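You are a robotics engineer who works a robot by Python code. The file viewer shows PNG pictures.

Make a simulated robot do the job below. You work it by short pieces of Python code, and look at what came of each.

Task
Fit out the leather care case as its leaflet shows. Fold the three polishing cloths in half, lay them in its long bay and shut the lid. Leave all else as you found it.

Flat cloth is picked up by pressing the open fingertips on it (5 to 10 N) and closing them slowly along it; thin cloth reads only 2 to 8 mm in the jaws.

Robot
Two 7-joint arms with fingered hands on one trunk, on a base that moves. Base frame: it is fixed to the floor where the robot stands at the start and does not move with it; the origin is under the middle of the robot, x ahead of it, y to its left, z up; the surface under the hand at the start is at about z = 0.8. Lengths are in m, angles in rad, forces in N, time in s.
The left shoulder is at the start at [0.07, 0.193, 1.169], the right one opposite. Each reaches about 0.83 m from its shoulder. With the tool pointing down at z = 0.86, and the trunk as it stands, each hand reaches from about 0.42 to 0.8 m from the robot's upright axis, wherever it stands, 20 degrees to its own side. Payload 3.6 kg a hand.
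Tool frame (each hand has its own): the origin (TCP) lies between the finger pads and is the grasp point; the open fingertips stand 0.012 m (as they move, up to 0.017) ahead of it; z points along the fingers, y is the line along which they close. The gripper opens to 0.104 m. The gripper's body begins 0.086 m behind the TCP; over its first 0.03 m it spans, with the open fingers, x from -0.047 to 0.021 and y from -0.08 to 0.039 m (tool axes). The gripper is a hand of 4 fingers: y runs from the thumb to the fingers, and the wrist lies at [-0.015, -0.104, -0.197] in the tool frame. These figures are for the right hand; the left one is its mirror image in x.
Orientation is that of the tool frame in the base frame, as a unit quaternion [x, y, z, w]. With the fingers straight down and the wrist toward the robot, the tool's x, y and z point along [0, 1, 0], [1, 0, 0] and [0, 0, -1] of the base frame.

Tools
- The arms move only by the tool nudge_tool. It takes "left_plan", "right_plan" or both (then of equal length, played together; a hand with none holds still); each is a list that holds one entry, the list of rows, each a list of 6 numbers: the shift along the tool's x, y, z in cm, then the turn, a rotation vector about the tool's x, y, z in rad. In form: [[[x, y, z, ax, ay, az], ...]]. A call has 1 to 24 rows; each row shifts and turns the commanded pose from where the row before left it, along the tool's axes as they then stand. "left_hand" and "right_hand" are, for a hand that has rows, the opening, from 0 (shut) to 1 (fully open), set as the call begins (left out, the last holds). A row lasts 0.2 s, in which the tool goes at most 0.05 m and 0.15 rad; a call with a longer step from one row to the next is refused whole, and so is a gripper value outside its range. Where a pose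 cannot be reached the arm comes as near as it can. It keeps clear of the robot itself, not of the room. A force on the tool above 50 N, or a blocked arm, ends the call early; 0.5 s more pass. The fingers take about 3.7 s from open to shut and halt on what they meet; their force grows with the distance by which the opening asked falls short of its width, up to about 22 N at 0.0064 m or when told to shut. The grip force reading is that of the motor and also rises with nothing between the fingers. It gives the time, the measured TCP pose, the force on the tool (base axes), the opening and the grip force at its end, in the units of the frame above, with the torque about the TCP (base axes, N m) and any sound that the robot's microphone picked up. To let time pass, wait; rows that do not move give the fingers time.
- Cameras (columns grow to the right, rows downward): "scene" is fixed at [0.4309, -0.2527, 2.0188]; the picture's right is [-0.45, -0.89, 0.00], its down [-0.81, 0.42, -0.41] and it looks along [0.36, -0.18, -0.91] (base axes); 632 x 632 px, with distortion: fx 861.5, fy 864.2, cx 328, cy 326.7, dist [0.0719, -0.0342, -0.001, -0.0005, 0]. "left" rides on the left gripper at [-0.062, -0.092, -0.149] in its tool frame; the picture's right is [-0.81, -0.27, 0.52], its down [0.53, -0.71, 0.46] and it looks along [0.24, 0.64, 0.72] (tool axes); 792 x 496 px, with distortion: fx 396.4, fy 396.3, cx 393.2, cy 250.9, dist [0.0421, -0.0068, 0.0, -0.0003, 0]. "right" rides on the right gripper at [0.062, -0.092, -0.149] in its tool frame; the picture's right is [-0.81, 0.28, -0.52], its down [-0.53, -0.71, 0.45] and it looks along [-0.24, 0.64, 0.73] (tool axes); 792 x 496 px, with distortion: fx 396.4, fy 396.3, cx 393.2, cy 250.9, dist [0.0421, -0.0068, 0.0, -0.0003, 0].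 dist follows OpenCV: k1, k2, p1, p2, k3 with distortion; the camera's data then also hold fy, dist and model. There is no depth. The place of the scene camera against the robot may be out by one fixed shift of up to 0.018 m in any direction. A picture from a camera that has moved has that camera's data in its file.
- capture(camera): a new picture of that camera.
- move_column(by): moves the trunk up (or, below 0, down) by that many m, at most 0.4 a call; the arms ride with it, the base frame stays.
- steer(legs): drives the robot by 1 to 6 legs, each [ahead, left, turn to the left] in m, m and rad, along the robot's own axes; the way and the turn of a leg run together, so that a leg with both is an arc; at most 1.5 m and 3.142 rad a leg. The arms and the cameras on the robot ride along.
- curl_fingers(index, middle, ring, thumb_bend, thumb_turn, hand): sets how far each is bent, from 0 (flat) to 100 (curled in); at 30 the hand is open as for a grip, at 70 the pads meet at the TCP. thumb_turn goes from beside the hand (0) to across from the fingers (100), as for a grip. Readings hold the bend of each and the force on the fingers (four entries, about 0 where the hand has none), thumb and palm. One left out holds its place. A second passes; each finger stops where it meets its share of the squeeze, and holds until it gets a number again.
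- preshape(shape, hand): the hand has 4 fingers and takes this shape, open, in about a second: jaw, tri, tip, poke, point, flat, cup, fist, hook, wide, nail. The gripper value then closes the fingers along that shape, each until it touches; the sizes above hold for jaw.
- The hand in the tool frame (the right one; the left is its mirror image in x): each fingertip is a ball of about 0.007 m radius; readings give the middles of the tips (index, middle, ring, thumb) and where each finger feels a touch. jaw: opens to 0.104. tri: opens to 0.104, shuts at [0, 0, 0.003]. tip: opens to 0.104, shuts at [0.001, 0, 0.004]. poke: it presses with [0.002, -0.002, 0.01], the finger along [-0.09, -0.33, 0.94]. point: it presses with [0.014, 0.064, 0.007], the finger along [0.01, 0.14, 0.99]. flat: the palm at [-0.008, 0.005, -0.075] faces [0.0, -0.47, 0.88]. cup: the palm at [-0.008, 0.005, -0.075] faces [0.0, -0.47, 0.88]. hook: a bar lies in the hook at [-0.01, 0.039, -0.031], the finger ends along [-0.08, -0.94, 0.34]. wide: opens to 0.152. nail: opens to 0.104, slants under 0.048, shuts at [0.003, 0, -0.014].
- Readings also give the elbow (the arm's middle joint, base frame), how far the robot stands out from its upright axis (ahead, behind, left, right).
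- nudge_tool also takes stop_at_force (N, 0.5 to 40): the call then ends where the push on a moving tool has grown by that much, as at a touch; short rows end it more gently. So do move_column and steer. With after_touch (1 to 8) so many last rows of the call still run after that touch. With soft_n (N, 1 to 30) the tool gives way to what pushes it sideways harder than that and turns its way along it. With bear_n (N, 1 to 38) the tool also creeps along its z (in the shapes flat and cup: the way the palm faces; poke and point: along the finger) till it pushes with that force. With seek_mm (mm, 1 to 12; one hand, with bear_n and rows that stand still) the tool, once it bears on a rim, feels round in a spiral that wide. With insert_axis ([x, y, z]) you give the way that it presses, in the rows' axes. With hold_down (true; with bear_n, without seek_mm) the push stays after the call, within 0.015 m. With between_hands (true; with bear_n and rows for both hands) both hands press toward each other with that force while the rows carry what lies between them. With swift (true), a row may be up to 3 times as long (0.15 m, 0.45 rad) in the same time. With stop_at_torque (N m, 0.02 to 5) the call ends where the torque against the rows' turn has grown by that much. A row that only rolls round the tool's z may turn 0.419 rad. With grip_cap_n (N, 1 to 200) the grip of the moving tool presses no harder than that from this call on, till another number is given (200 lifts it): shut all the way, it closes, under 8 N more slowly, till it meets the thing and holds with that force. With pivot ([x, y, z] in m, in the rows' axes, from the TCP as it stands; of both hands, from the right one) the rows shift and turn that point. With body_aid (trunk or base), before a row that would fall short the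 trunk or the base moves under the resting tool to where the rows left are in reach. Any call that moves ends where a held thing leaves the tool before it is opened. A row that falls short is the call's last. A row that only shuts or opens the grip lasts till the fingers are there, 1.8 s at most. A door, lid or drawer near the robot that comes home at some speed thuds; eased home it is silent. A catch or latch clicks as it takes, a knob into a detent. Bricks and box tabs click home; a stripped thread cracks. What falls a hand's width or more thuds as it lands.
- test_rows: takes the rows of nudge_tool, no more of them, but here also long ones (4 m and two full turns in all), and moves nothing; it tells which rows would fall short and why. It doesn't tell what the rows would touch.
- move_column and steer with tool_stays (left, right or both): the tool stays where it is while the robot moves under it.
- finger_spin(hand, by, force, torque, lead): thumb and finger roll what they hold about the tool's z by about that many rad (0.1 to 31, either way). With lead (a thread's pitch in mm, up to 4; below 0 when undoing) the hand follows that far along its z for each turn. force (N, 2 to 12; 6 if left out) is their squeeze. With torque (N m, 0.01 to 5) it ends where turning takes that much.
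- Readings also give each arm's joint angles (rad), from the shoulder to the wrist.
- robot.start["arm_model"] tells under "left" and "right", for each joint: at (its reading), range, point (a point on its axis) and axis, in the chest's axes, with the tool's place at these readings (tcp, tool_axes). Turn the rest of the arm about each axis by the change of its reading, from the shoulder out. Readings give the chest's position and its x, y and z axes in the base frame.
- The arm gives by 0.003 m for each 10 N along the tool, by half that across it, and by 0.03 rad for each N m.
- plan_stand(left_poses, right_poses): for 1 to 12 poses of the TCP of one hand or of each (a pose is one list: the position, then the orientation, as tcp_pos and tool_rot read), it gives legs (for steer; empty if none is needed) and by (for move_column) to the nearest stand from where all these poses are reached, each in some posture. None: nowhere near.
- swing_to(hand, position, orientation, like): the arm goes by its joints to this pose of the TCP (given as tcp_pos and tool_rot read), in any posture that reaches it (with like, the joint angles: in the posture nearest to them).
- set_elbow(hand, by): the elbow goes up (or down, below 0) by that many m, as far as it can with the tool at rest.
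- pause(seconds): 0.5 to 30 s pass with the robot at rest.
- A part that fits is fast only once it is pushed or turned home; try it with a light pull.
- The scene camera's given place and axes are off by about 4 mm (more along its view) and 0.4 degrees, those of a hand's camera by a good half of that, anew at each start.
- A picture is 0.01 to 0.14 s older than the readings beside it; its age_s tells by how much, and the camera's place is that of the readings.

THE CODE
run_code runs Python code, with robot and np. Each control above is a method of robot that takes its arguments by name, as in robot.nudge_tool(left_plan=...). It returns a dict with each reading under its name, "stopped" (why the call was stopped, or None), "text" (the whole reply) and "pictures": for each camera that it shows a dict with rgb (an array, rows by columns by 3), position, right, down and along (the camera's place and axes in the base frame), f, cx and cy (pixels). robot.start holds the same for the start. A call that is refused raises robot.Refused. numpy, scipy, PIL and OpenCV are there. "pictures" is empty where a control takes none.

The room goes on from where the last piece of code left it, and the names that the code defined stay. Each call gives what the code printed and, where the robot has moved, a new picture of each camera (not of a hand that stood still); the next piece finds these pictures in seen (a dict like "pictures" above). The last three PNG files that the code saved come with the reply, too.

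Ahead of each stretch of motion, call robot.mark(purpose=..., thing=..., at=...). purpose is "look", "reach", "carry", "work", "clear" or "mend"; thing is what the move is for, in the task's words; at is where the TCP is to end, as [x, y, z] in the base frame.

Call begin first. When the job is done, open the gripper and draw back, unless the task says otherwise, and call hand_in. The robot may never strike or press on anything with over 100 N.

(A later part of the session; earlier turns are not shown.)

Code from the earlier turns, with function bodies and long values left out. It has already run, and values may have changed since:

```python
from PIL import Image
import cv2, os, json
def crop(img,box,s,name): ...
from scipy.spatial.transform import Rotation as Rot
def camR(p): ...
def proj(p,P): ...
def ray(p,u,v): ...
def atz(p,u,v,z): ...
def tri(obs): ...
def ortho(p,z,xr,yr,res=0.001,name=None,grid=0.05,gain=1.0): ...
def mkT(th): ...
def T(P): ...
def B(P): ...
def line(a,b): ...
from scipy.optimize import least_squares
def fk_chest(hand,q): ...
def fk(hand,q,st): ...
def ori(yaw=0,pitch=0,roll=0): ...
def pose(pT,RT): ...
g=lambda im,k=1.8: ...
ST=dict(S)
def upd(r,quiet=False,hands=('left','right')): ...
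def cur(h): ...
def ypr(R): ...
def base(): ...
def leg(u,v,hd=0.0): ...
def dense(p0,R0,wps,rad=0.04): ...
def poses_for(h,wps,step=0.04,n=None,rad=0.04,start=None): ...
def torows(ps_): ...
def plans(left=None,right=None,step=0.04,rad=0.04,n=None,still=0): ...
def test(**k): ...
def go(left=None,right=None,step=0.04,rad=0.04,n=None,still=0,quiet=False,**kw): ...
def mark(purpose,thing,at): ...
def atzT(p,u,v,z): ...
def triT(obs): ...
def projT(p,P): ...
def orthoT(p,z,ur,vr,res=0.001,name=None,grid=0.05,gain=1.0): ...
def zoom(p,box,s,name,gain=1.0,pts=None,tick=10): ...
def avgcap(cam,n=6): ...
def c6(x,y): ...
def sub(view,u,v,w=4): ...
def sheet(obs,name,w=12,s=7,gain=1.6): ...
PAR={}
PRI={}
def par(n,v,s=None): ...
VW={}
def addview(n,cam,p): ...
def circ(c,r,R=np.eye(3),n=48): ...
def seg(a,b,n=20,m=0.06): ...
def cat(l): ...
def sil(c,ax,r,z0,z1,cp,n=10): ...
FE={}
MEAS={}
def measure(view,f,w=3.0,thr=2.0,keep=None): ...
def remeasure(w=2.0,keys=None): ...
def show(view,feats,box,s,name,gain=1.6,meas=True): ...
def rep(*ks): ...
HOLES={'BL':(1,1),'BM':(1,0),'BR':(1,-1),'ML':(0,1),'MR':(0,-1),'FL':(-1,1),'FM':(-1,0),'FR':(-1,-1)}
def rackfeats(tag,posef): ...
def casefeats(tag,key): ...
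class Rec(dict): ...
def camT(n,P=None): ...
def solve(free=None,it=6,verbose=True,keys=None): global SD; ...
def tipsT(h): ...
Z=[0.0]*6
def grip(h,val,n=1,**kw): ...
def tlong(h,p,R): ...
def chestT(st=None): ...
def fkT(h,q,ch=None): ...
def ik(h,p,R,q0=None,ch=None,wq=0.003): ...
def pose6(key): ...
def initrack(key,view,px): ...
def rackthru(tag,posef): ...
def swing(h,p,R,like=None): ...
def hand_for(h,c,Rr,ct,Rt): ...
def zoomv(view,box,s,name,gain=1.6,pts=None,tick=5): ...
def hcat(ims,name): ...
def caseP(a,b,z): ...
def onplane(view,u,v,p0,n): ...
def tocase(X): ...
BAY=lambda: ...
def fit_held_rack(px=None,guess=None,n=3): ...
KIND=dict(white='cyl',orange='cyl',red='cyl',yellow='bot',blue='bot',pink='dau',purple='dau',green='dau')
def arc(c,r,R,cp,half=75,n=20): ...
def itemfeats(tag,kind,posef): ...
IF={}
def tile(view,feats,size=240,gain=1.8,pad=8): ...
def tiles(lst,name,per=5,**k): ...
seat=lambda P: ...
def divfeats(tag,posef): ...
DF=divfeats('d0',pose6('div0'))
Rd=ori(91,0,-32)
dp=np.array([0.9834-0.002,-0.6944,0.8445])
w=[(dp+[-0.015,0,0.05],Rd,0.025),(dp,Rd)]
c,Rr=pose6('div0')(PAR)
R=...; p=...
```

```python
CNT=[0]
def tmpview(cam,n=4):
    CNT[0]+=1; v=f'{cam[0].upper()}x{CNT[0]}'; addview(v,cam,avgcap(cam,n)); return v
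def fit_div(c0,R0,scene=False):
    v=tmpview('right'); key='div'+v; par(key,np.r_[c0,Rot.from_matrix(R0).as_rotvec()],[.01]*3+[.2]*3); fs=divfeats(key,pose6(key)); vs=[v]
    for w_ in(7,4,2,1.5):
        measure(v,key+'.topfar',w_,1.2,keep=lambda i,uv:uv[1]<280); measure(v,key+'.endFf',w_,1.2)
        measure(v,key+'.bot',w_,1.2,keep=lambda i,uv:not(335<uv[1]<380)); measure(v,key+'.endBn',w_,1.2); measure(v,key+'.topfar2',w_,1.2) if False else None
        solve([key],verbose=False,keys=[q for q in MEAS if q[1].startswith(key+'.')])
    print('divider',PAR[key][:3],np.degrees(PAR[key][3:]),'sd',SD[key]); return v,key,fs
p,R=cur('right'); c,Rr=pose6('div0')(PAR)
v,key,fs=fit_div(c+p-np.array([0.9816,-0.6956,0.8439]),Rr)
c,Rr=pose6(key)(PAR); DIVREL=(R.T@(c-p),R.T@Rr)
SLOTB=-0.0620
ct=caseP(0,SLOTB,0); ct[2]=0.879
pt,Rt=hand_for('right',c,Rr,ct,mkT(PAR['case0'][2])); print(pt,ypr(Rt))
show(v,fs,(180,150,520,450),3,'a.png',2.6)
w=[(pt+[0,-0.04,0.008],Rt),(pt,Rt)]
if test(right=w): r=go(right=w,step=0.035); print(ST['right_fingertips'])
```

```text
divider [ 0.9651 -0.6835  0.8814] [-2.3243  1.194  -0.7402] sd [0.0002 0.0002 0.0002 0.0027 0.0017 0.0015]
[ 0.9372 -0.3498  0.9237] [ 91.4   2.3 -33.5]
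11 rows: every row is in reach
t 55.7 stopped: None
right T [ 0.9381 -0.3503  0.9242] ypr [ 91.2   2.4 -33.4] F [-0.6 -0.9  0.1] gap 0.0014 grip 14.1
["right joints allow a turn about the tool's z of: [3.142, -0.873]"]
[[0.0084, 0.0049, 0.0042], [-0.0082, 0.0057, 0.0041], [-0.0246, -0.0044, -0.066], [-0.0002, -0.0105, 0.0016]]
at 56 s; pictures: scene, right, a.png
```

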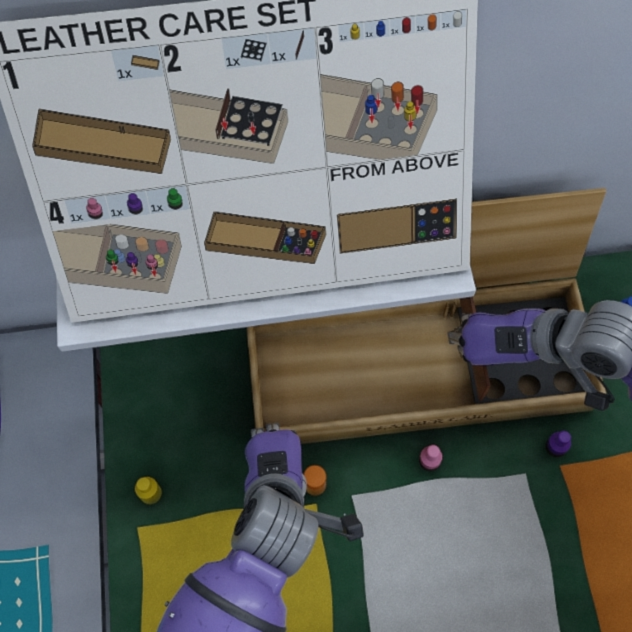

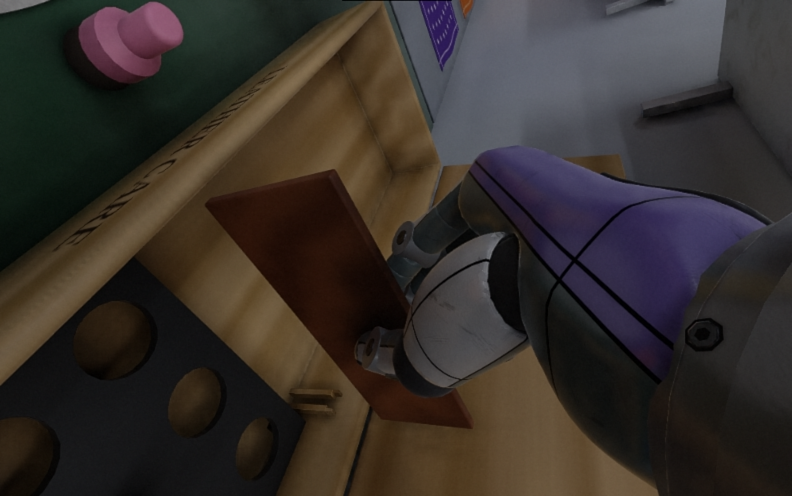

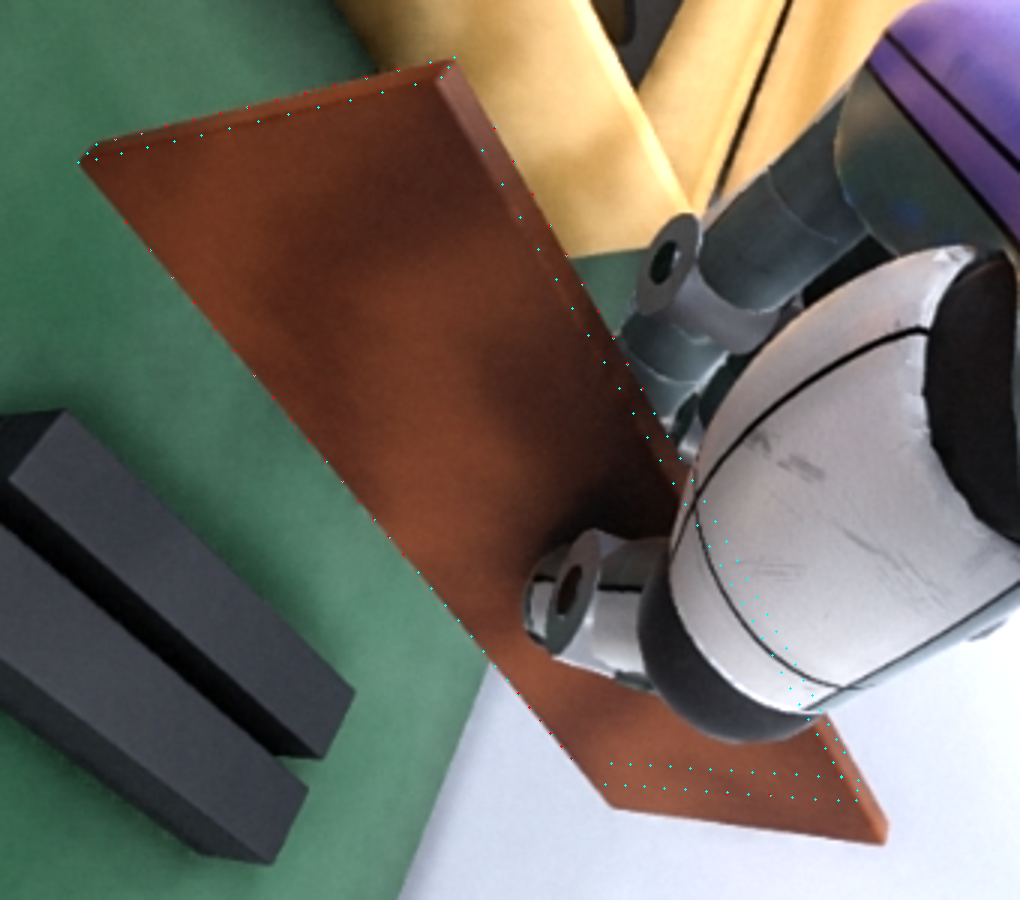

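```python
def drop(prefix):
    for k_ in [k_ for k_ in MEAS if k_[1].startswith(prefix)]: del MEAS[k_]
    PAR.pop(prefix,None)
drop(key); PAR.pop('v_'+v,None)
def fit_div(px,v=None):
    v=v or tmpview('right',5); key='div'+v; d=PAR['divd']; cs=np.array([[-1,-1,0],[-1,1,1],[1,-1,0],[1,-1,1]])*d
    f=lambda x:(proj(camT(v),cs@cv2.Rodrigues(x[3:])[0].T+x[:3])-px).ravel()
    o=least_squares(f,np.r_[cur('right')[0]-[0,0,.04],0,0,0]); par(key,o.x,[.01]*3+[.2]*3); fs=divfeats(key,pose6(key))
    for w_ in(3,2,1.5):
        measure(v,key+'.topfar',w_,1.0,keep=lambda i,uv:uv[1]<280 or uv[1]>395); measure(v,key+'.endFf',w_,1.0)
        measure(v,key+'.bot',w_,1.0,keep=lambda i,uv:not(335<uv[1]<380)); measure(v,key+'.endBn',w_,1.0)
        solve([key],verbose=False,keys=[q for q in MEAS if q[1].startswith(key+'.')])
    c,Rr=pose6(key)(PAR); d=PAR['divd']
    print('divider',c,np.degrees(PAR[key][3:]),'ends in case',[tocase(c+Rr@[s*d[0],0,0]).round(4) for s in(-1,1)]); return v,key,fs
v,key,fs=fit_div(np.array([(205,204),(333,169),(381,419),(470,429)]))
for f in('FL','ML','BL','FM','eL','eB'): measure(v,'rS'+f,3,1.0,keep=lambda i,uv:uv[1]>270)
for f in('citF','cobF'): measure(v,f,3,1.5,keep=lambda i,uv:uv[0]<330)
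for f in IF['pink']: measure(v,f,3,2)
sv=tmpview('scene',6)
solve(); remeasure(1.5); solve(); rep('rackS','case0','cased',key,'v_'+v,'cam_right')
c,Rr=pose6(key)(PAR); print([tocase(c+Rr@[s*PAR['divd'][0],0,0]).round(4) for s in(-1,1)],np.degrees(PAR[key][3:]))
show(v,fs+['rS'+f for f in('FL','ML','BL','FM','eL','eB')]+['citF','citB','cifB'],(0,130,500,496),2.5,'a.png',2.6)
gp=np.array([caseP(a,b,z) for a in(0.0845,0.0795) for b in(-0.0655,-0.0585) for z in np.arange(0.008,0.046,0.005)])
hcat([zoomv(v,(280,375,350,430),12,None,2.6,gp),zoomv(sv,(455,285,505,410),6,None,1.6,np.vstack([FE[f](PAR,camT(sv)['position'])[0] for f in fs]))],'b.png')
```

```text
divider [ 0.9395 -0.3519  0.8852] [ 1.386  -0.297  -1.1741] ends in case [array([-0.0843, -0.0666,  0.0841]), array([ 0.0815, -0.0688,  0.0849])]
blocks 209 worse than 0.4 px: {'S:citF': (40, 0.5), 'R3:cifB': (4, 0.56), 'Rx2:rSFL': (14, 1.49), 'Rx2:rSML': (15, 0.94), 'Rx2:rSBL': (15, 1.12), 'Rx2:rSFM': (5, 1.28), 'Rx2:rSeL': (15, 0.73), 'Rx2:rSeB': (6, 1.08), 'Rx2:citF': (14, 0.61), 'Rx2:pink.top': (7, 0.49)}
blocks 209 worse than 0.4 px: {'S:citF': (40, 0.49), 'R3:cifB': (4, 0.59), 'Rx2:rSML': (9, 0.73), 'Rx2:rSBL': (7, 0.45), 'Rx2:rSFM': (4, 0.75)}
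rackS [ 0.9397 -0.435  -0.0172  0.8095] +- [0.0004 0.0004 0.0014 0.0005]
case0 [ 0.9425 -0.2843 -0.0082] +- [0.0004 0.0005 0.0008]
cased [0.0918 0.2449 0.0665 0.0077 0.0071] +- [0.0002 0.0002 0.0002 0.0001 0.0004]
divRx2 [ 0.9394 -0.3502  0.8843  0.0249 -0.0041 -0.0203] +- [0.0005 0.0005 0.0006 0.0022 0.0014 0.0016]
v_Rx2 [ 0.0001 -0.0009  0.0002  0.0004 -0.0001  0.0005] +- [0.0004 0.0004 0.0004 0.0006 0.0007 0.0006]
cam_right [ 0.0003  0.0004  0.0016  0.0014  0.0061 -0.0002] +- [0.0005 0.0004 0.0006 0.0008 0.0008 0.0007]
[array([-0.0854, -0.0649,  0.0844]), array([ 0.0803, -0.0669,  0.0851])] [ 1.4259 -0.2342 -1.1658]
at 56 s; pictures: a.png, b.png
```

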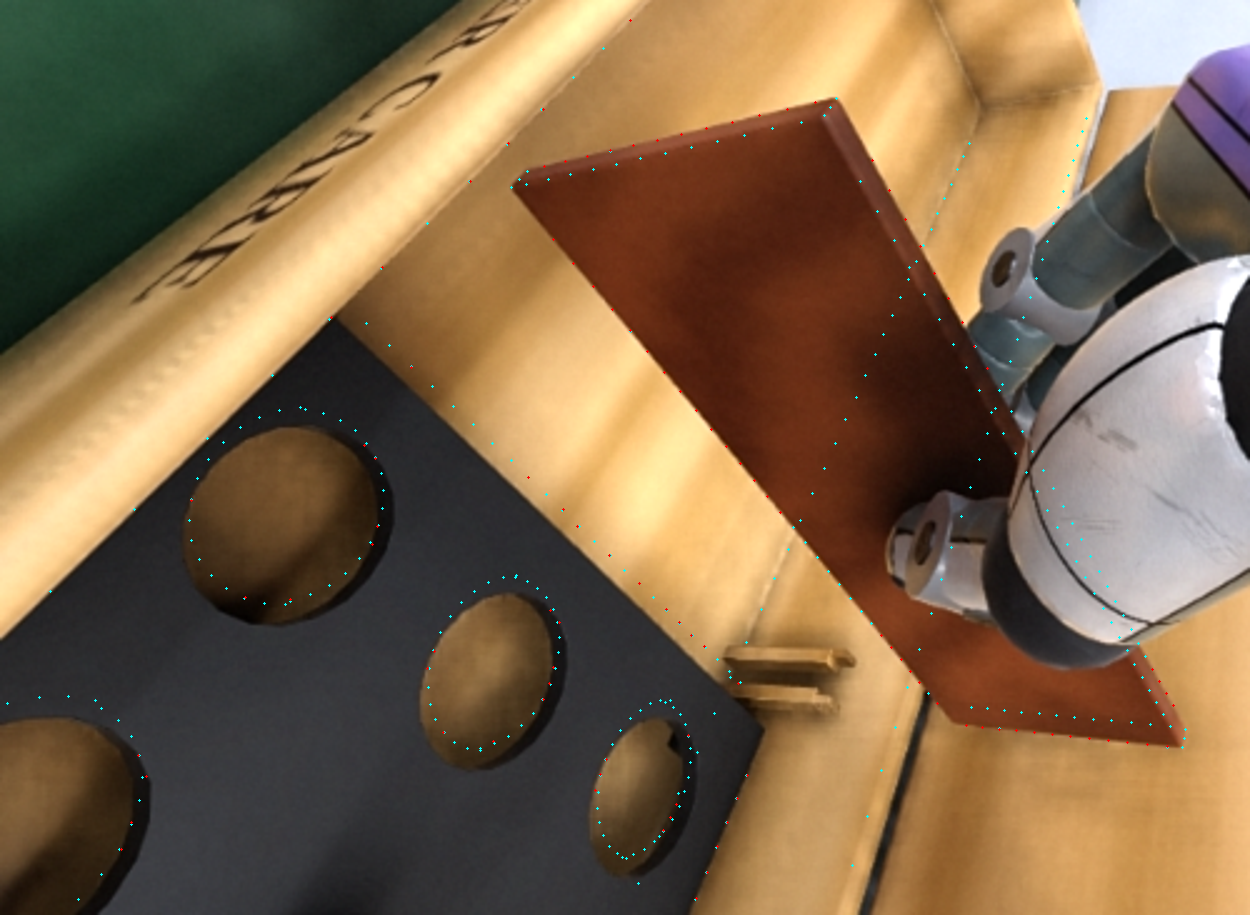

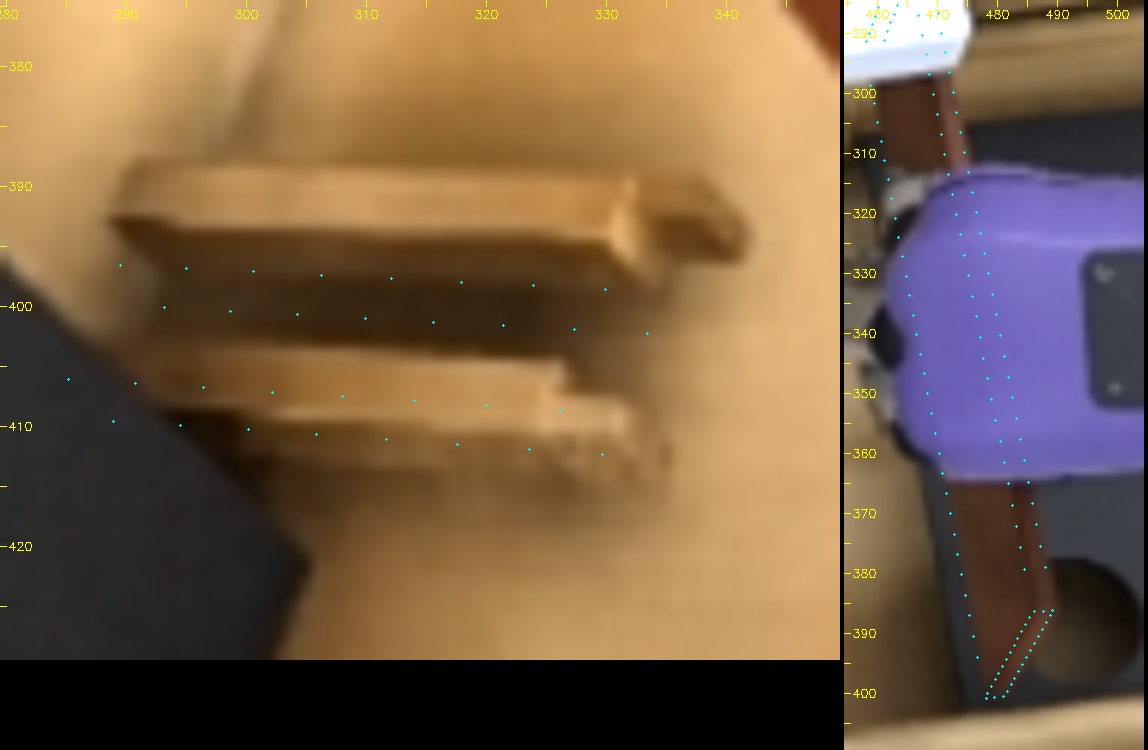

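```python
for k_ in [k_ for k_ in MEAS if k_[1][:2]=='rS']: del MEAS[k_]
PRI['rackS'][1][:]=[.005,.005,.05,.001]
solve(verbose=False); remeasure(1.5); solve()
def fitS(view,px):
    def f(x):
        d=PAR['rackd']; return np.concatenate([proj(camT(view),np.r_[x[:2],0.8084]+mkT(x[2])@np.array([HOLES[k][0]*d[2],HOLES[k][1]*d[2],d[4]-.002]))[0]-uv for k,uv in px.items()])
    o=least_squares(f,PAR['rackS'][:3]); print(o.x,o.fun); PAR['rackS'][:3]=o.x; PAR['rackS'][3]=0.8084
fitS(v,dict(FL=(112.5,339.5),ML=(194,402),BL=(254,448.5)))
for w_ in (3,2):
    for f in('FL','ML','BL','FM','eL','eB'): measure(v,'rS'+f,w_,1.0,keep=lambda i,uv:uv[1]>275)
    solve(['rackS'],verbose=False)
par('rib',[-0.0615,0.0033,0.003,0.0795],[.004,.001,.001,.002])  # slot centre b, half slot, rib thickness, front face a
def ribedge(sg,outer):
    def f(P,cp):
        r_=P['rib']; c=np.array([P['case0'][0],P['case0'][1],P['z0'][0]]); R=mkT(P['case0'][2]); b=r_[0]+sg*(r_[1]+outer*r_[2])
        return seg(c+R@[r_[3],b,0.018],c+R@[r_[3],b,0.040],10)
    return f
for nm,(sg,ou) in dict(ribLi=(1,0),ribRi=(-1,0),ribLo=(1,1),ribRo=(-1,1)).items(): FE[nm]=ribedge(sg,ou)
X1=onplane(v,310,393.5,caseP(0.0795,0,0),mkT(PAR['case0'][2])[:,0]); X2=onplane(v,310,403.6,caseP(0.0795,0,0),mkT(PAR['case0'][2])[:,0]); print(tocase(X1),tocase(X2))
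PAR['rib'][0]=(tocase(X1)[1]+tocase(X2)[1])/2
for w_ in(2,1.5):
    for vv in(v,'R2','L1'):
        for nm in('ribLi','ribRi'): measure(vv,nm,w_,2)
    measure(v,'ribLo',w_,1.5); measure(v,'ribRo',w_,1.5)
    solve(['rib'],verbose=False)
solve(); remeasure(1.5); solve(); rep('rib','rackS','case0','cased',key,'v_'+v,'cam_right','cam_left','cam_scene','z0')
c,Rr=pose6(key)(PAR); print([tocase(c+Rr@[s*PAR['divd'][0],0,0]).round(4) for s in(-1,1)],np.degrees(PAR[key][3:]),'rack in case',tocase(PAR['rackS'][[0,1,3]]))
show(v,fs+['rS'+f for f in('FL','ML','BL','FM','eL','eB')]+['citF','citB','cifB'],(0,130,500,496),2.5,'a.png',2.6)
tiles([(vv,['ribLi','ribRi','ribLo','ribRo']) for vv in(v,'R2','L1','S')],'b.png',per=4,size=320,gain=2.2)
```

```text
blocks 203 worse than 0.4 px: {'S:citF': (40, 0.49), 'R3:cifB': (4, 0.58)}
[ 0.9406 -0.4388 -0.0278] [ 0.2312  0.2528 -0.0052 -0.0872 -0.5243 -0.2143]
[ 0.0795 -0.0555  0.0251] [ 0.0795 -0.0627  0.0286]
blocks 217 worse than 0.4 px: {'S:citF': (40, 0.49), 'R3:cifB': (4, 0.56)}
blocks 217 worse than 0.4 px: {'S:citF': (40, 0.49), 'R3:cifB': (4, 0.57)}
rib [-0.0601  0.0034  0.004   0.0783] +- [0.0002 0.     0.0001 0.0004]
rackS [ 0.941  -0.4381 -0.0261  0.8089] +- [0.0004 0.0005 0.001  0.0006]
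case0 [ 0.9421 -0.2845 -0.0083] +- [0.0005 0.0005 0.0008]
cased [0.0918 0.2448 0.0665 0.0077 0.0071] +- [0.0002 0.0002 0.0002 0.0001 0.0004]
divRx2 [ 0.939  -0.3505  0.8855  0.0252 -0.0049 -0.0208] +- [0.0005 0.0005 0.0007 0.0022 0.0014 0.0016]
v_Rx2 [ 0.0002 -0.001   0.0001  0.0003  0.0006  0.0005] +- [0.0004 0.0004 0.0004 0.0006 0.0007 0.0006]
cam_right [ 0.0009  0.0001  0.0008  0.001   0.0063 -0.0003] +- [0.0006 0.0004 0.0006 0.0008 0.0007 0.0007]
cam_left [ 0.0025  0.0002 -0.0013 -0.0021 -0.0003 -0.0002] +- [0.0005 0.0005 0.0007 0.0007 0.0008 0.0007]
cam_scene [ 0.0045 -0.0019  0.0118  0.0001 -0.0001  0.0043] +- [0.0011 0.0014 0.0012 0.0011 0.0008 0.0007]
z0 [0.8004] +- [0.0006]
[array([-0.0855, -0.065 ,  0.0847]), array([ 0.0803, -0.0671,  0.0854])] [ 1.4427 -0.2786 -1.1897] rack in case [ 0.0002 -0.1537  0.0085]
at 56 s; pictures: a.png, b.png
```

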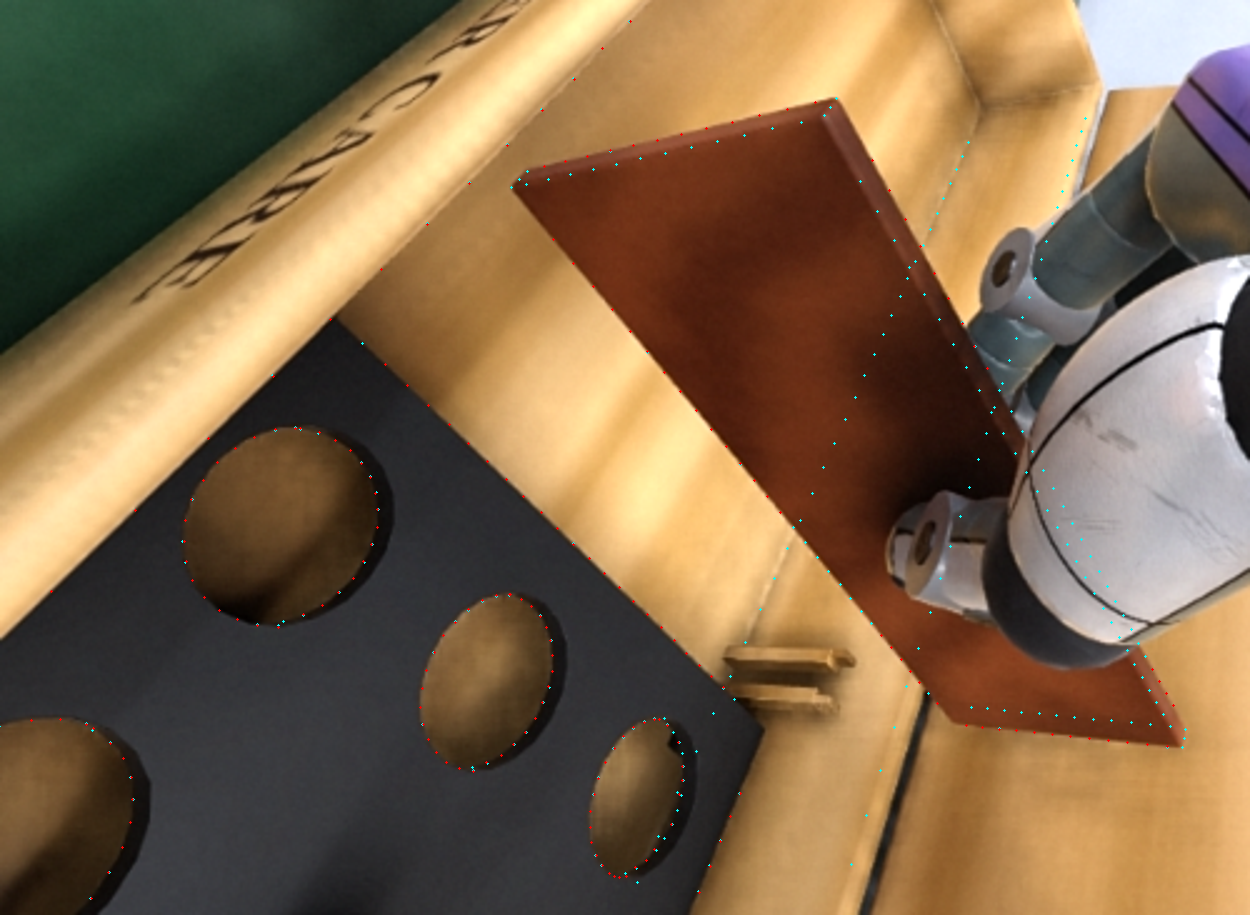

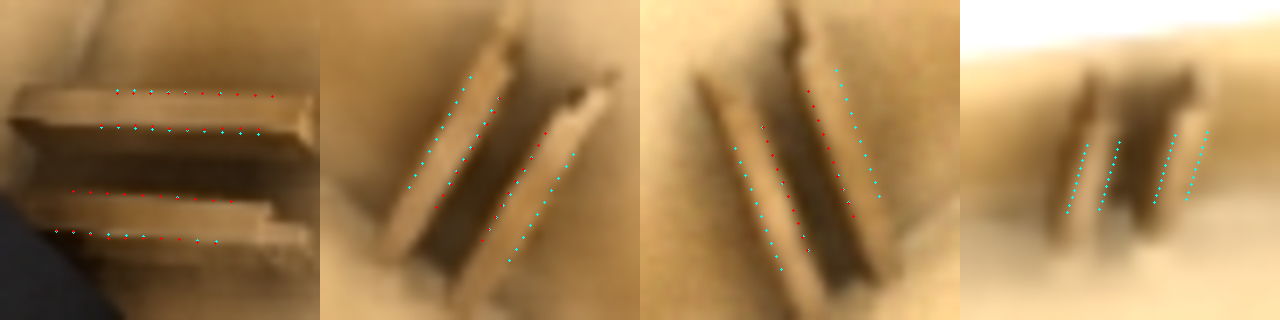

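```python
def div_target(z):
    c,Rr=pose6(key)(PAR); ct=caseP(0,PAR['rib'][0],0); ct[2]=z
    return hand_for('right',c,Rr,ct,mkT(PAR['case0'][2]))
def look_div():
    global v,key,fs
    old=key; drop(old)
    v,key,fs=fit_div(np.array([(205,204),(333,169),(381,419),(470,429)]))
    for f in('FL','ML','BL','FM','eL','eB'): measure(v,'rS'+f,2.5,1.0,keep=lambda i,uv:uv[1]>275+max(0,uv[0]-200)*1.2)
    measure(v,'citF',2.5,1.5,keep=lambda i,uv:uv[0]<180); measure(v,'cobF',2.5,1.5,keep=lambda i,uv:uv[0]<330)
    for nm in('ribLi','ribRi','ribLo','ribRo'): measure(v,nm,2,1.5)
    for f in IF['pink']: measure(v,f,3,2)
    solve(['v_'+v,key],verbose=False); remeasure(1.5,[k_ for k_ in MEAS if k_[0]==v]); solve()
    c,Rr=pose6(key)(PAR); print('ends',[tocase(c+Rr@[s*PAR['divd'][0],0,0]).round(4) for s in(-1,1)],np.degrees(PAR[key][3:]),'slot',PAR['rib'][0],'view',PAR['v_'+v])
    show(v,fs+['rS'+f for f in('FL','ML','BL','FM','eL','eB')]+['citF','citB','ribLi','ribRi'],(0,130,500,496),2.5,'a.png',2.6)
pt,Rt=div_target(0.8735); r=go(right=[(pt,Rt)],n=3,still=1); print(pt,ypr(Rt)); look_div()
```

```text
t 56.6 stopped: None
right T [ 0.941  -0.3432  0.9119] ypr [ 91.9   1.1 -33.2] F [-0.5 -0.8  0. ] gap 0.0014 grip 13.5
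["right joints allow a turn about the tool's z of: [2.967, -0.873]"]
[ 0.9409 -0.3434  0.9122] [ 92.    1.  -33.1]
divider [ 0.9426 -0.3452  0.8729] [ 0.0843 -0.0487 -0.433 ] ends in case [array([-0.082 , -0.0608,  0.0724]), array([ 0.0838, -0.0607,  0.0726])]
blocks 233 worse than 0.4 px: {'S:citF': (40, 0.52), 'R3:cifB': (4, 0.58), 'S:lidTR': (2, 0.43)}
ends [array([-0.0827, -0.0599,  0.0727]), array([ 0.0831, -0.0598,  0.0729])] [ 0.1512 -0.0625 -0.4489] slot -0.06007230831129618 view [ 0.0002 -0.0007 -0.      0.0002  0.0005  0.0003]
at 57 s; pictures: scene, right, a.png
```

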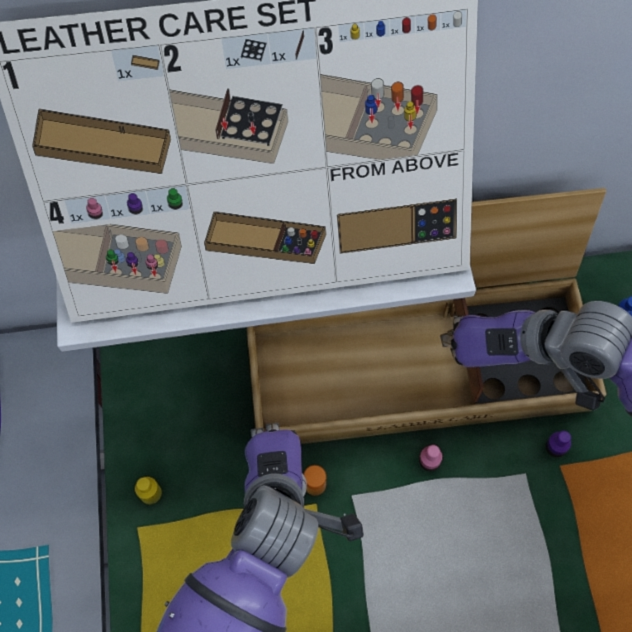

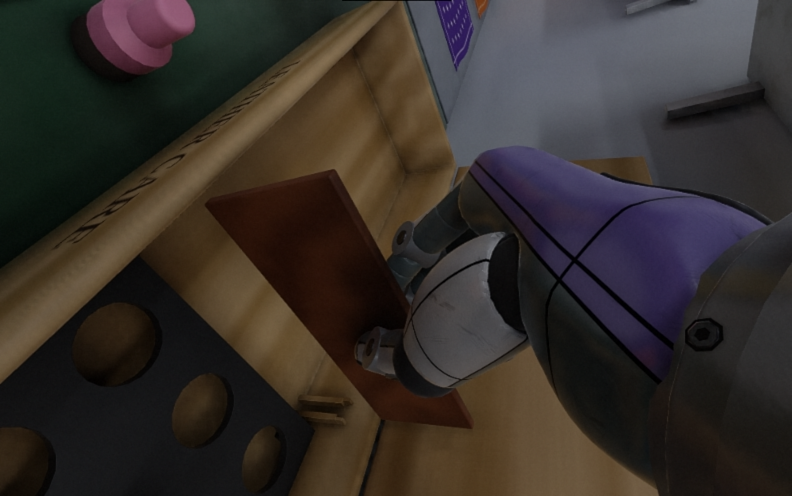

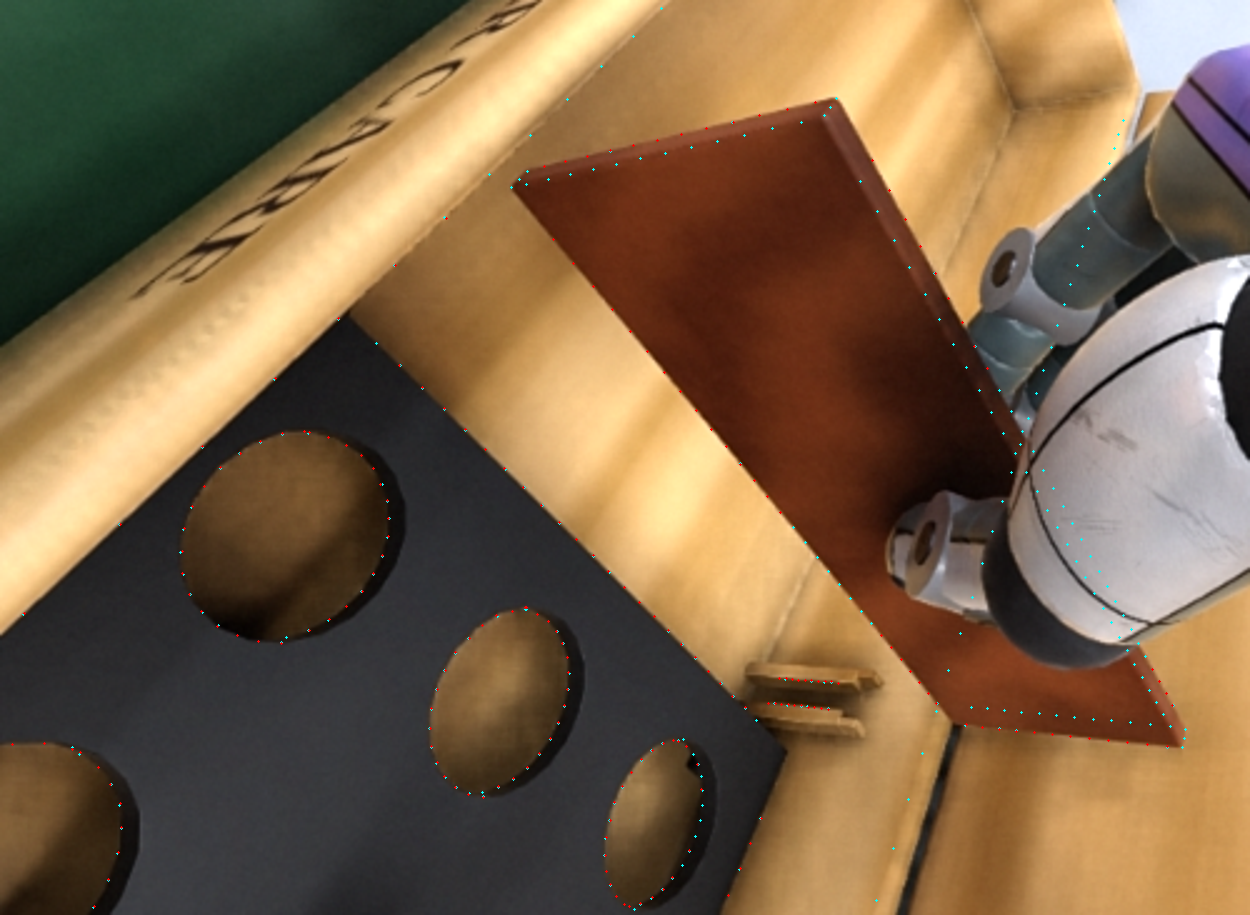

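```python
pt,Rt=div_target(0.8065); r=go(right=[(pt,Rt)],step=0.007,stop_at_force=4); print(pt,T(ST['right_ft_torque']))
```

```text
t 60.0 stopped: None
right T [ 0.9404 -0.3435  0.8457] ypr [ 92.    0.9 -33. ] F [-0.5 -0.7  1.7] gap 0.0011 grip 14.4
["right joints allow a turn about the tool's z of: [2.967, -0.873]"]
[ 0.9409 -0.3434  0.8451] [ 0.053  -0.0871 -0.01  ]
at 60 s; pictures: scene, right
```

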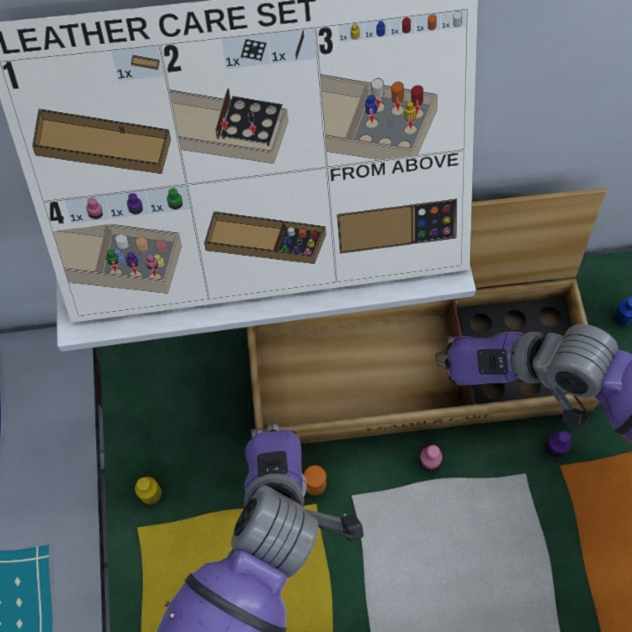

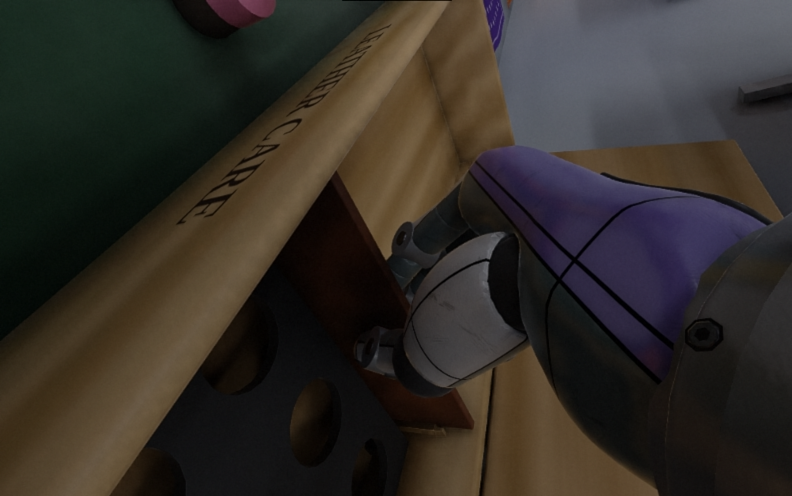

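```python
def toolplane(view,hand,x0,name=None,gain=2.6):
    p=dict(VW[view]['p']); sg=1 if hand=='right' else -1
    q=dict(p); q['position']=np.array([0.062*sg,-0.092,-0.149])
    al=np.array([-0.2434*sg,0.6445,0.7248]); ri=np.array([-0.8112,0.2744*sg,-0.5163*sg]); dn=np.array([-0.5316*sg,-0.7137,0.4561])
    q['right'],q['down'],q['along']=ri,dn,al
    res=0.00025; ys=np.arange(-0.08,0.08,res); zs=np.arange(-0.09,0.03,res); Zz,Yy=np.meshgrid(zs,ys,indexing='ij')
    uv=proj(q,np.c_[np.full(Zz.size,x0*sg),Yy.ravel(),Zz.ravel()]).reshape(Zz.shape+(2,)).astype(np.float32)
    im=cv2.remap(g(p['rgb'],gain),uv[...,0],uv[...,1],cv2.INTER_CUBIC); ov=im.copy()
    for y in np.arange(-0.07,0.08,0.01):
        c_=int((y+0.08)/res); cv2.line(ov,(c_,0),(c_,999),(0,255,255),1); cv2.putText(im,f'{y*1000:.0f}',(c_+1,10),0,0.35,(255,255,0),1)
    for z in np.arange(-0.08,0.03,0.01):
        c_=int((z+0.09)/res); cv2.line(ov,(0,c_),(999,c_),(0,255,255),1); cv2.putText(im,f'{z*1000:.0f}',(1,c_-1),0,0.35,(255,255,0),1)
    return cv2.addWeighted(im,0.8,ov,0.2,0)
a=np.hstack([toolplane('L3','left',0.007),toolplane('L3','left',0.0)]); b=np.hstack([toolplane('Rb','right',0.009),toolplane('L5','left',0.006)])
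Image.fromarray(np.vstack([a,b])).save('a.png')
```

```text
at 60 s; pictures: a.png
```

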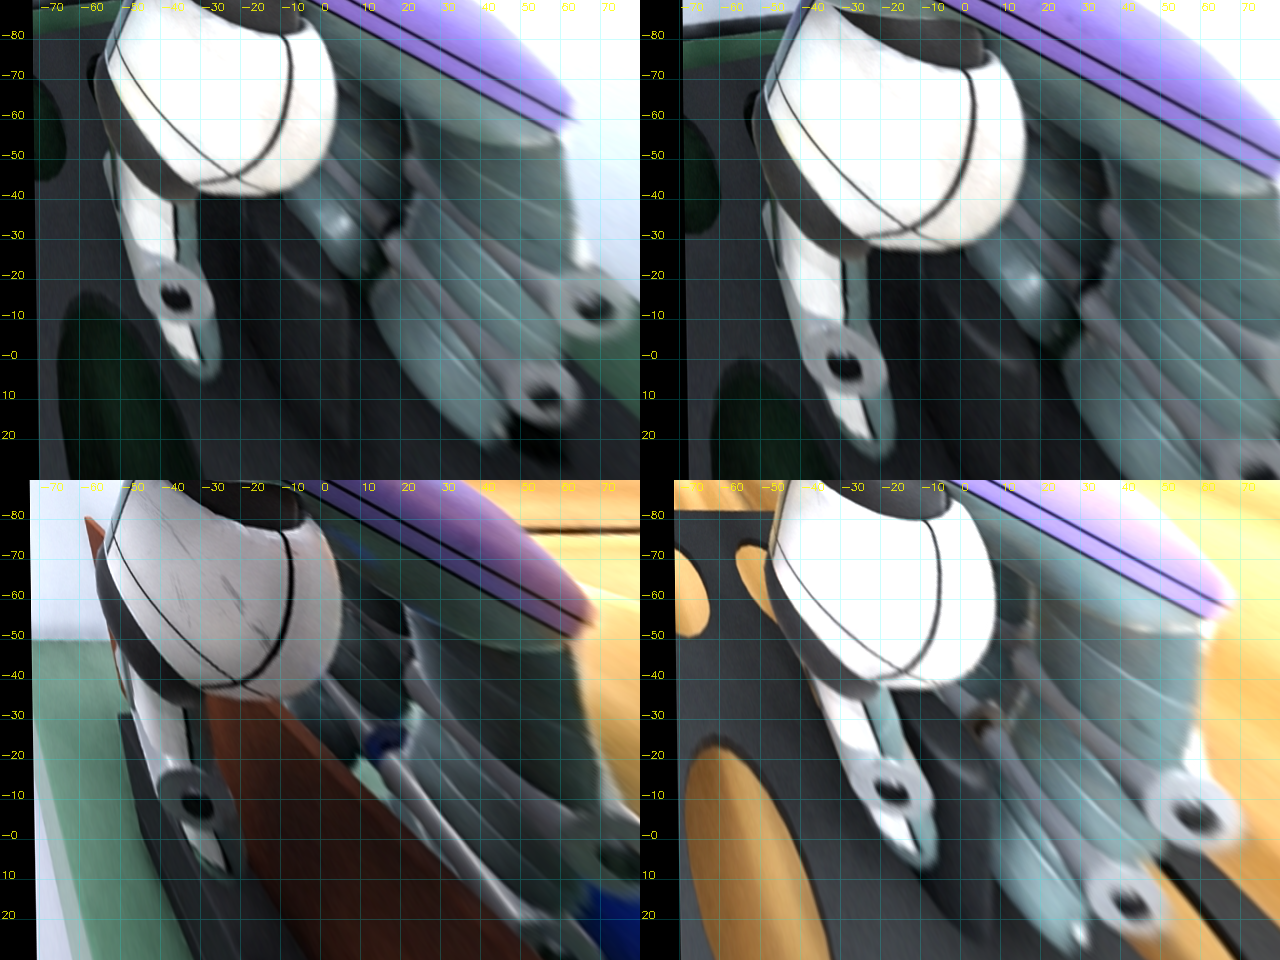

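```python
drop(key)
GH=dict(cyl=0.040,bot=0.0485,dau=0.0445)
def grasp_pose(name,R):
    c=np.r_[PAR['i_'+name],PAR['z0'][0]+GH[KIND[name]]]
    return c-R@np.array([0,0.0005 if KIND[name]=='cyl' else 0.001,0.0035])
def holeP(h,z=None):
    d=PAR['rackd']; s=PAR['rackS']; X=np.r_[s[:2],s[3]]+mkT(s[2])@np.array([HOLES[h][0]*d[2],HOLES[h][1]*d[2],0])
    if z is not None: X[2]=z
    return X
RL=ori(-55,0,15); RR=ori(56,0,-15)
for h,Rr_,hs_ in(('left',RL,('BL','BM')),('right',RR,('BR',))):
    for ho in hs_:
        for z in(0.85,0.925):
            q,e=ik(h,holeP(ho,z),Rr_); print(h,ho,z,q.round(2),round(e,4),fkT(h,q)[2][[3,5]].round(3).tolist())
print('shelf right end',onplane('S',474.5,293.5,np.array([0,0,1.175]),np.array([0,0,1.])))
pr_,Rr_=cur('right'); gr=grasp_pose('red',RR); gl=grasp_pose('orange',RL)
wr=[(pr_+[-0.005,0,0.06],Rr_,0.02),(gr+[0.01,0.06,0.085],RR,0.04),(gr+[0,0,0.05],RR,0.02),(gr,RR)]
wl=[(gl+[-0.003,0,0.06],RL,0.025),(gl,RL)]
test(left=wl,right=wr,step=0.035)
```

```text
left BL 0.85 [ 2.03  0.22 -1.37  0.87  1.36 -0.92 -0.42] 0.0003 [[0.655, -0.177, 1.038], [0.904, -0.323, 1.044]]
left BL 0.925 [ 2.15  0.22 -1.33  0.86  1.4  -1.05 -0.42] 0.0003 [[0.657, -0.179, 1.075], [0.904, -0.323, 1.119]]
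left BM 0.85 [ 2.05  0.08 -1.38  0.76  1.34 -0.91 -0.38] 0.0003 [[0.658, -0.221, 1.041], [0.903, -0.375, 1.044]]
left BM 0.925 [ 2.16  0.07 -1.34  0.75  1.38 -1.04 -0.39] 0.0004 [[0.659, -0.223, 1.08], [0.903, -0.375, 1.119]]
right BR 0.85 [ 2.    0.37 -1.32  0.96  1.4  -0.95 -0.51] 0.0 [[0.646, -0.689, 1.031], [0.903, -0.558, 1.044]]
right BR 0.925 [ 2.13  0.36 -1.3   0.95  1.44 -1.07 -0.5 ] 0.0 [[0.649, -0.687, 1.07], [0.903, -0.558, 1.119]]
shelf right end [ 0.8835 -0.302   1.175 ]
15 rows: every row is in reach
at 60 s; pictures: scene
```

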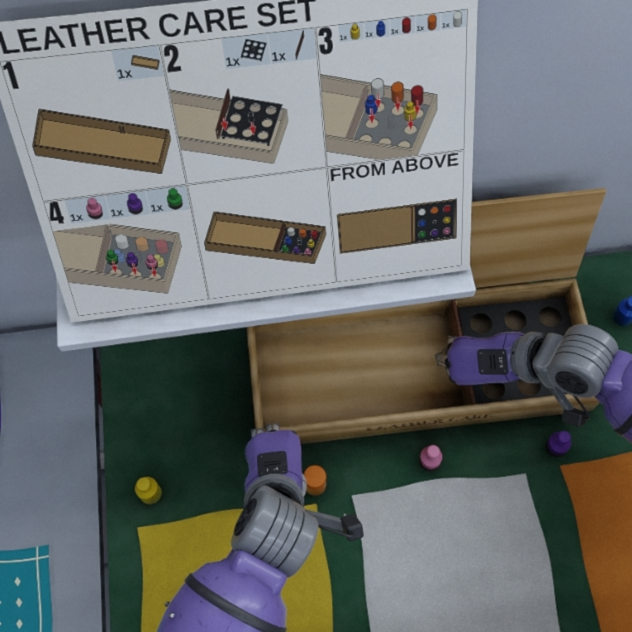

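```python
mark('clear','divider',gr); r=grip('right',0.2)
mark('reach','orange bottle',gl); r=upd(robot.preshape(shape='tri',hand='left'),quiet=True)
r=go(left=wl,right=wr,step=0.033,left_hand=0.44,right_hand=0.44); print(ST['left_fingertips'],ST['right_fingertips'])
```

```text
t 61.5 stopped: None
right T [ 0.9403 -0.3433  0.8449] ypr [ 92.    0.9 -32.9] F [-0.4 -0.6 -0.1] gap 0.0221 grip 0.0
["right joints allow a turn about the tool's z of: [2.967, -0.873]"]
[[0.0094, 0.0161, 0.0038], [-0.0078, 0.0164, 0.0045], [-0.0254, -0.0071, -0.056], [0.0003, -0.0195, 0.0032]] [0.0, 0.0, 0.0, 0.1, 0.0, 0.1]
t 66.0 stopped: None
left T [ 0.7892 -0.1118  0.8437] ypr [-54.7  -0.5  15.1] F [-0.   0.4  0.2] gap 0.0454 grip 0.0
right T [ 0.8412 -0.6809  0.8442] ypr [ 56.2  -0.1 -15. ] F [-0.1 -0.1 -0.3] gap 0.0456 grip 0.0
["left joints allow a turn about the tool's z of: [2.793, -2.967]", "right joints allow a turn about the tool's z of: [3.142, -2.618]"]
[[-0.0093, 0.0301, 0.0037], [0.0086, 0.0303, 0.0044], [0.0247, -0.0069, -0.0552], [-0.0007, -0.0311, 0.0029]] [[0.0096, 0.0302, 0.0042], [-0.0089, 0.0293, 0.0045], [-0.0254, -0.0071, -0.056], [0.0003, -0.0297, 0.0025]]
at 66 s; pictures: scene, right, left
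```

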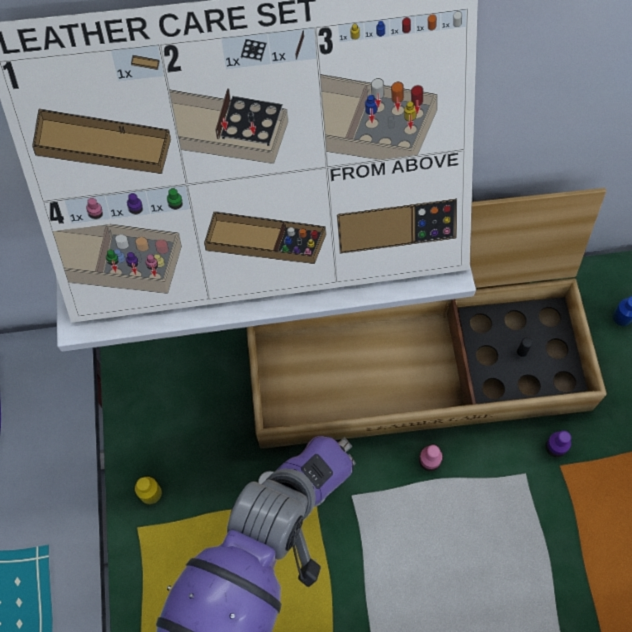

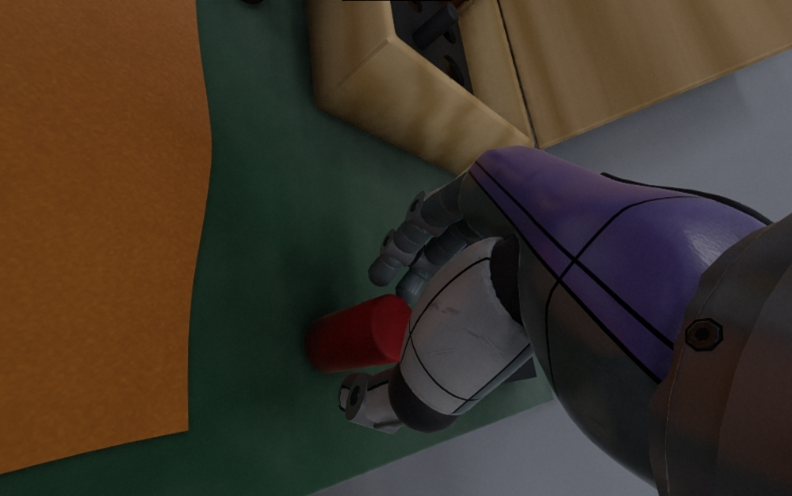

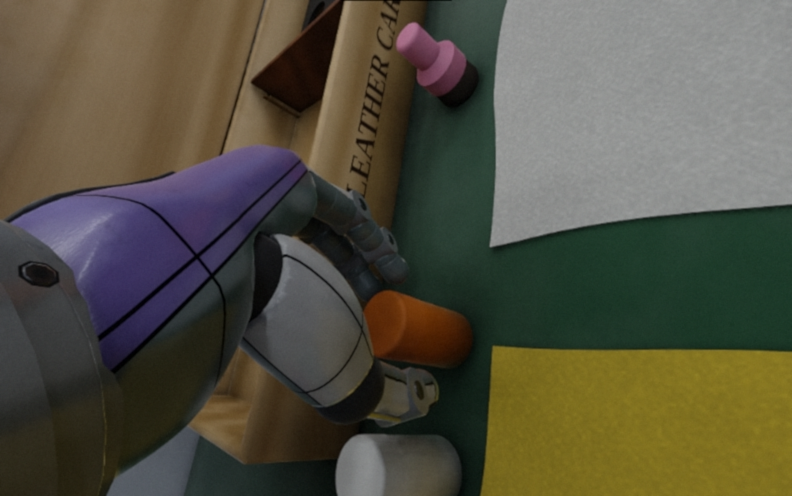

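```python
def thumbfree(hand):
    return (lambda i,uv:uv[0]>378) if hand=='left' else (lambda i,uv:uv[0]<400)
def see_item(hand,name,others=(),full=True):
    v=tmpview(hand,4)
    for w_ in(4,2):
        for f in IF[name]: measure(v,f,w_,1.3,keep=thumbfree(hand))
        for o in others:
            for f in IF[o]: measure(v,f,w_,1.5)
        solve(['v_'+v,'i_'+name],verbose=False)
    if full: solve()
    p,R=cur(hand); d=R.T@(np.r_[PAR['i_'+name],PAR['z0'][0]+GH[KIND[name]]]-p); print(name,'in tool',d,'view',PAR['v_'+v]); return v,d
vl,dl=see_item('left','orange',['pink','white'],False); vr,dr=see_item('right','red')
rep('cam_left','cam_right','z0','rackS')
tiles([(vl,IF['orange']),(vl,IF['white']),(vl,IF['pink']),(vr,IF['red'])],'a.png',per=4,size=300,gain=2.2)
def close_rows(d,kind):
    s=np.array([d[0],d[1]-(0.0005 if kind=='cyl' else 0.001),0])*100
    return [[[float(s[0]),float(s[1]),0,0,0,0]]+[Z]*5]
if max(abs(dl[0]),abs(dl[1]),abs(dr[0]),abs(dr[1]))<0.004:
    r=upd(robot.nudge_tool(left_plan=close_rows(dl,'cyl'),right_plan=close_rows(dr,'cyl'),left_hand=0.0,right_hand=0.0,grip_cap_n=9))
    print(ST['left_fingertips'],ST['left_finger forces'],ST['right_fingertips'],ST['right_finger forces'])
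```

```text
orange in tool [0.0002 0.0012 0.0034] view [-0.0004 -0.0001  0.0008  0.0009 -0.0003 -0.0007]
blocks 243 worse than 0.4 px: {'S:citF': (40, 0.55), 'R3:cifB': (4, 0.56), 'Rx6:red.sil': (20, 0.53), 'S:lidTR': (2, 0.55), 'R0:lidTR': (2, 0.42)}
red in tool [-0.0006  0.0006  0.0044] view [-0.0001  0.0004  0.0002  0.0002  0.0005  0.0001]
cam_left [ 0.0022  0.0001 -0.0009 -0.0017  0.0001 -0.0001] +- [0.0004 0.0005 0.0006 0.0007 0.0007 0.0006]
cam_right [0.0007 0.     0.0008 0.0008 0.007  0.0001] +- [0.0005 0.0004 0.0006 0.0007 0.0007 0.0006]
z0 [0.8001] +- [0.0006]
rackS [ 0.9413 -0.4382 -0.0262  0.8089] +- [0.0004 0.0004 0.0009 0.0006]
t 68.8 stopped: None
left T [ 0.7902 -0.112   0.8439] ypr [-54.7  -0.5  15.1] F [-0.1  0.3  0.3] gap 0.023 grip 9.2
right T [ 0.8421 -0.6808  0.8443] ypr [ 56.2  -0.1 -15. ] F [-0.2  0.2 -0.1] gap 0.024 grip 6.2
["left joints allow a turn about the tool's z of: [2.793, -2.967]", "right joints allow a turn about the tool's z of: [3.142, -2.618]"]
[[-0.0076, 0.0192, 0.0038], [0.0096, 0.0171, 0.0041], [0.0249, -0.0053, -0.0643], [-0.0011, -0.0207, 0.0032]] [3.5, 4.9, 0.1, 0.0, 7.9, 0.1] [[0.0089, 0.018, 0.0039], [-0.0089, 0.0171, 0.0041], [-0.0248, -0.0051, -0.0646], [-0.0001, -0.0217, 0.003]] [2.4, 3.3, 0.0, 0.2, 5.9, 0.0]
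at 69 s; pictures: scene, right, left, a.png
```

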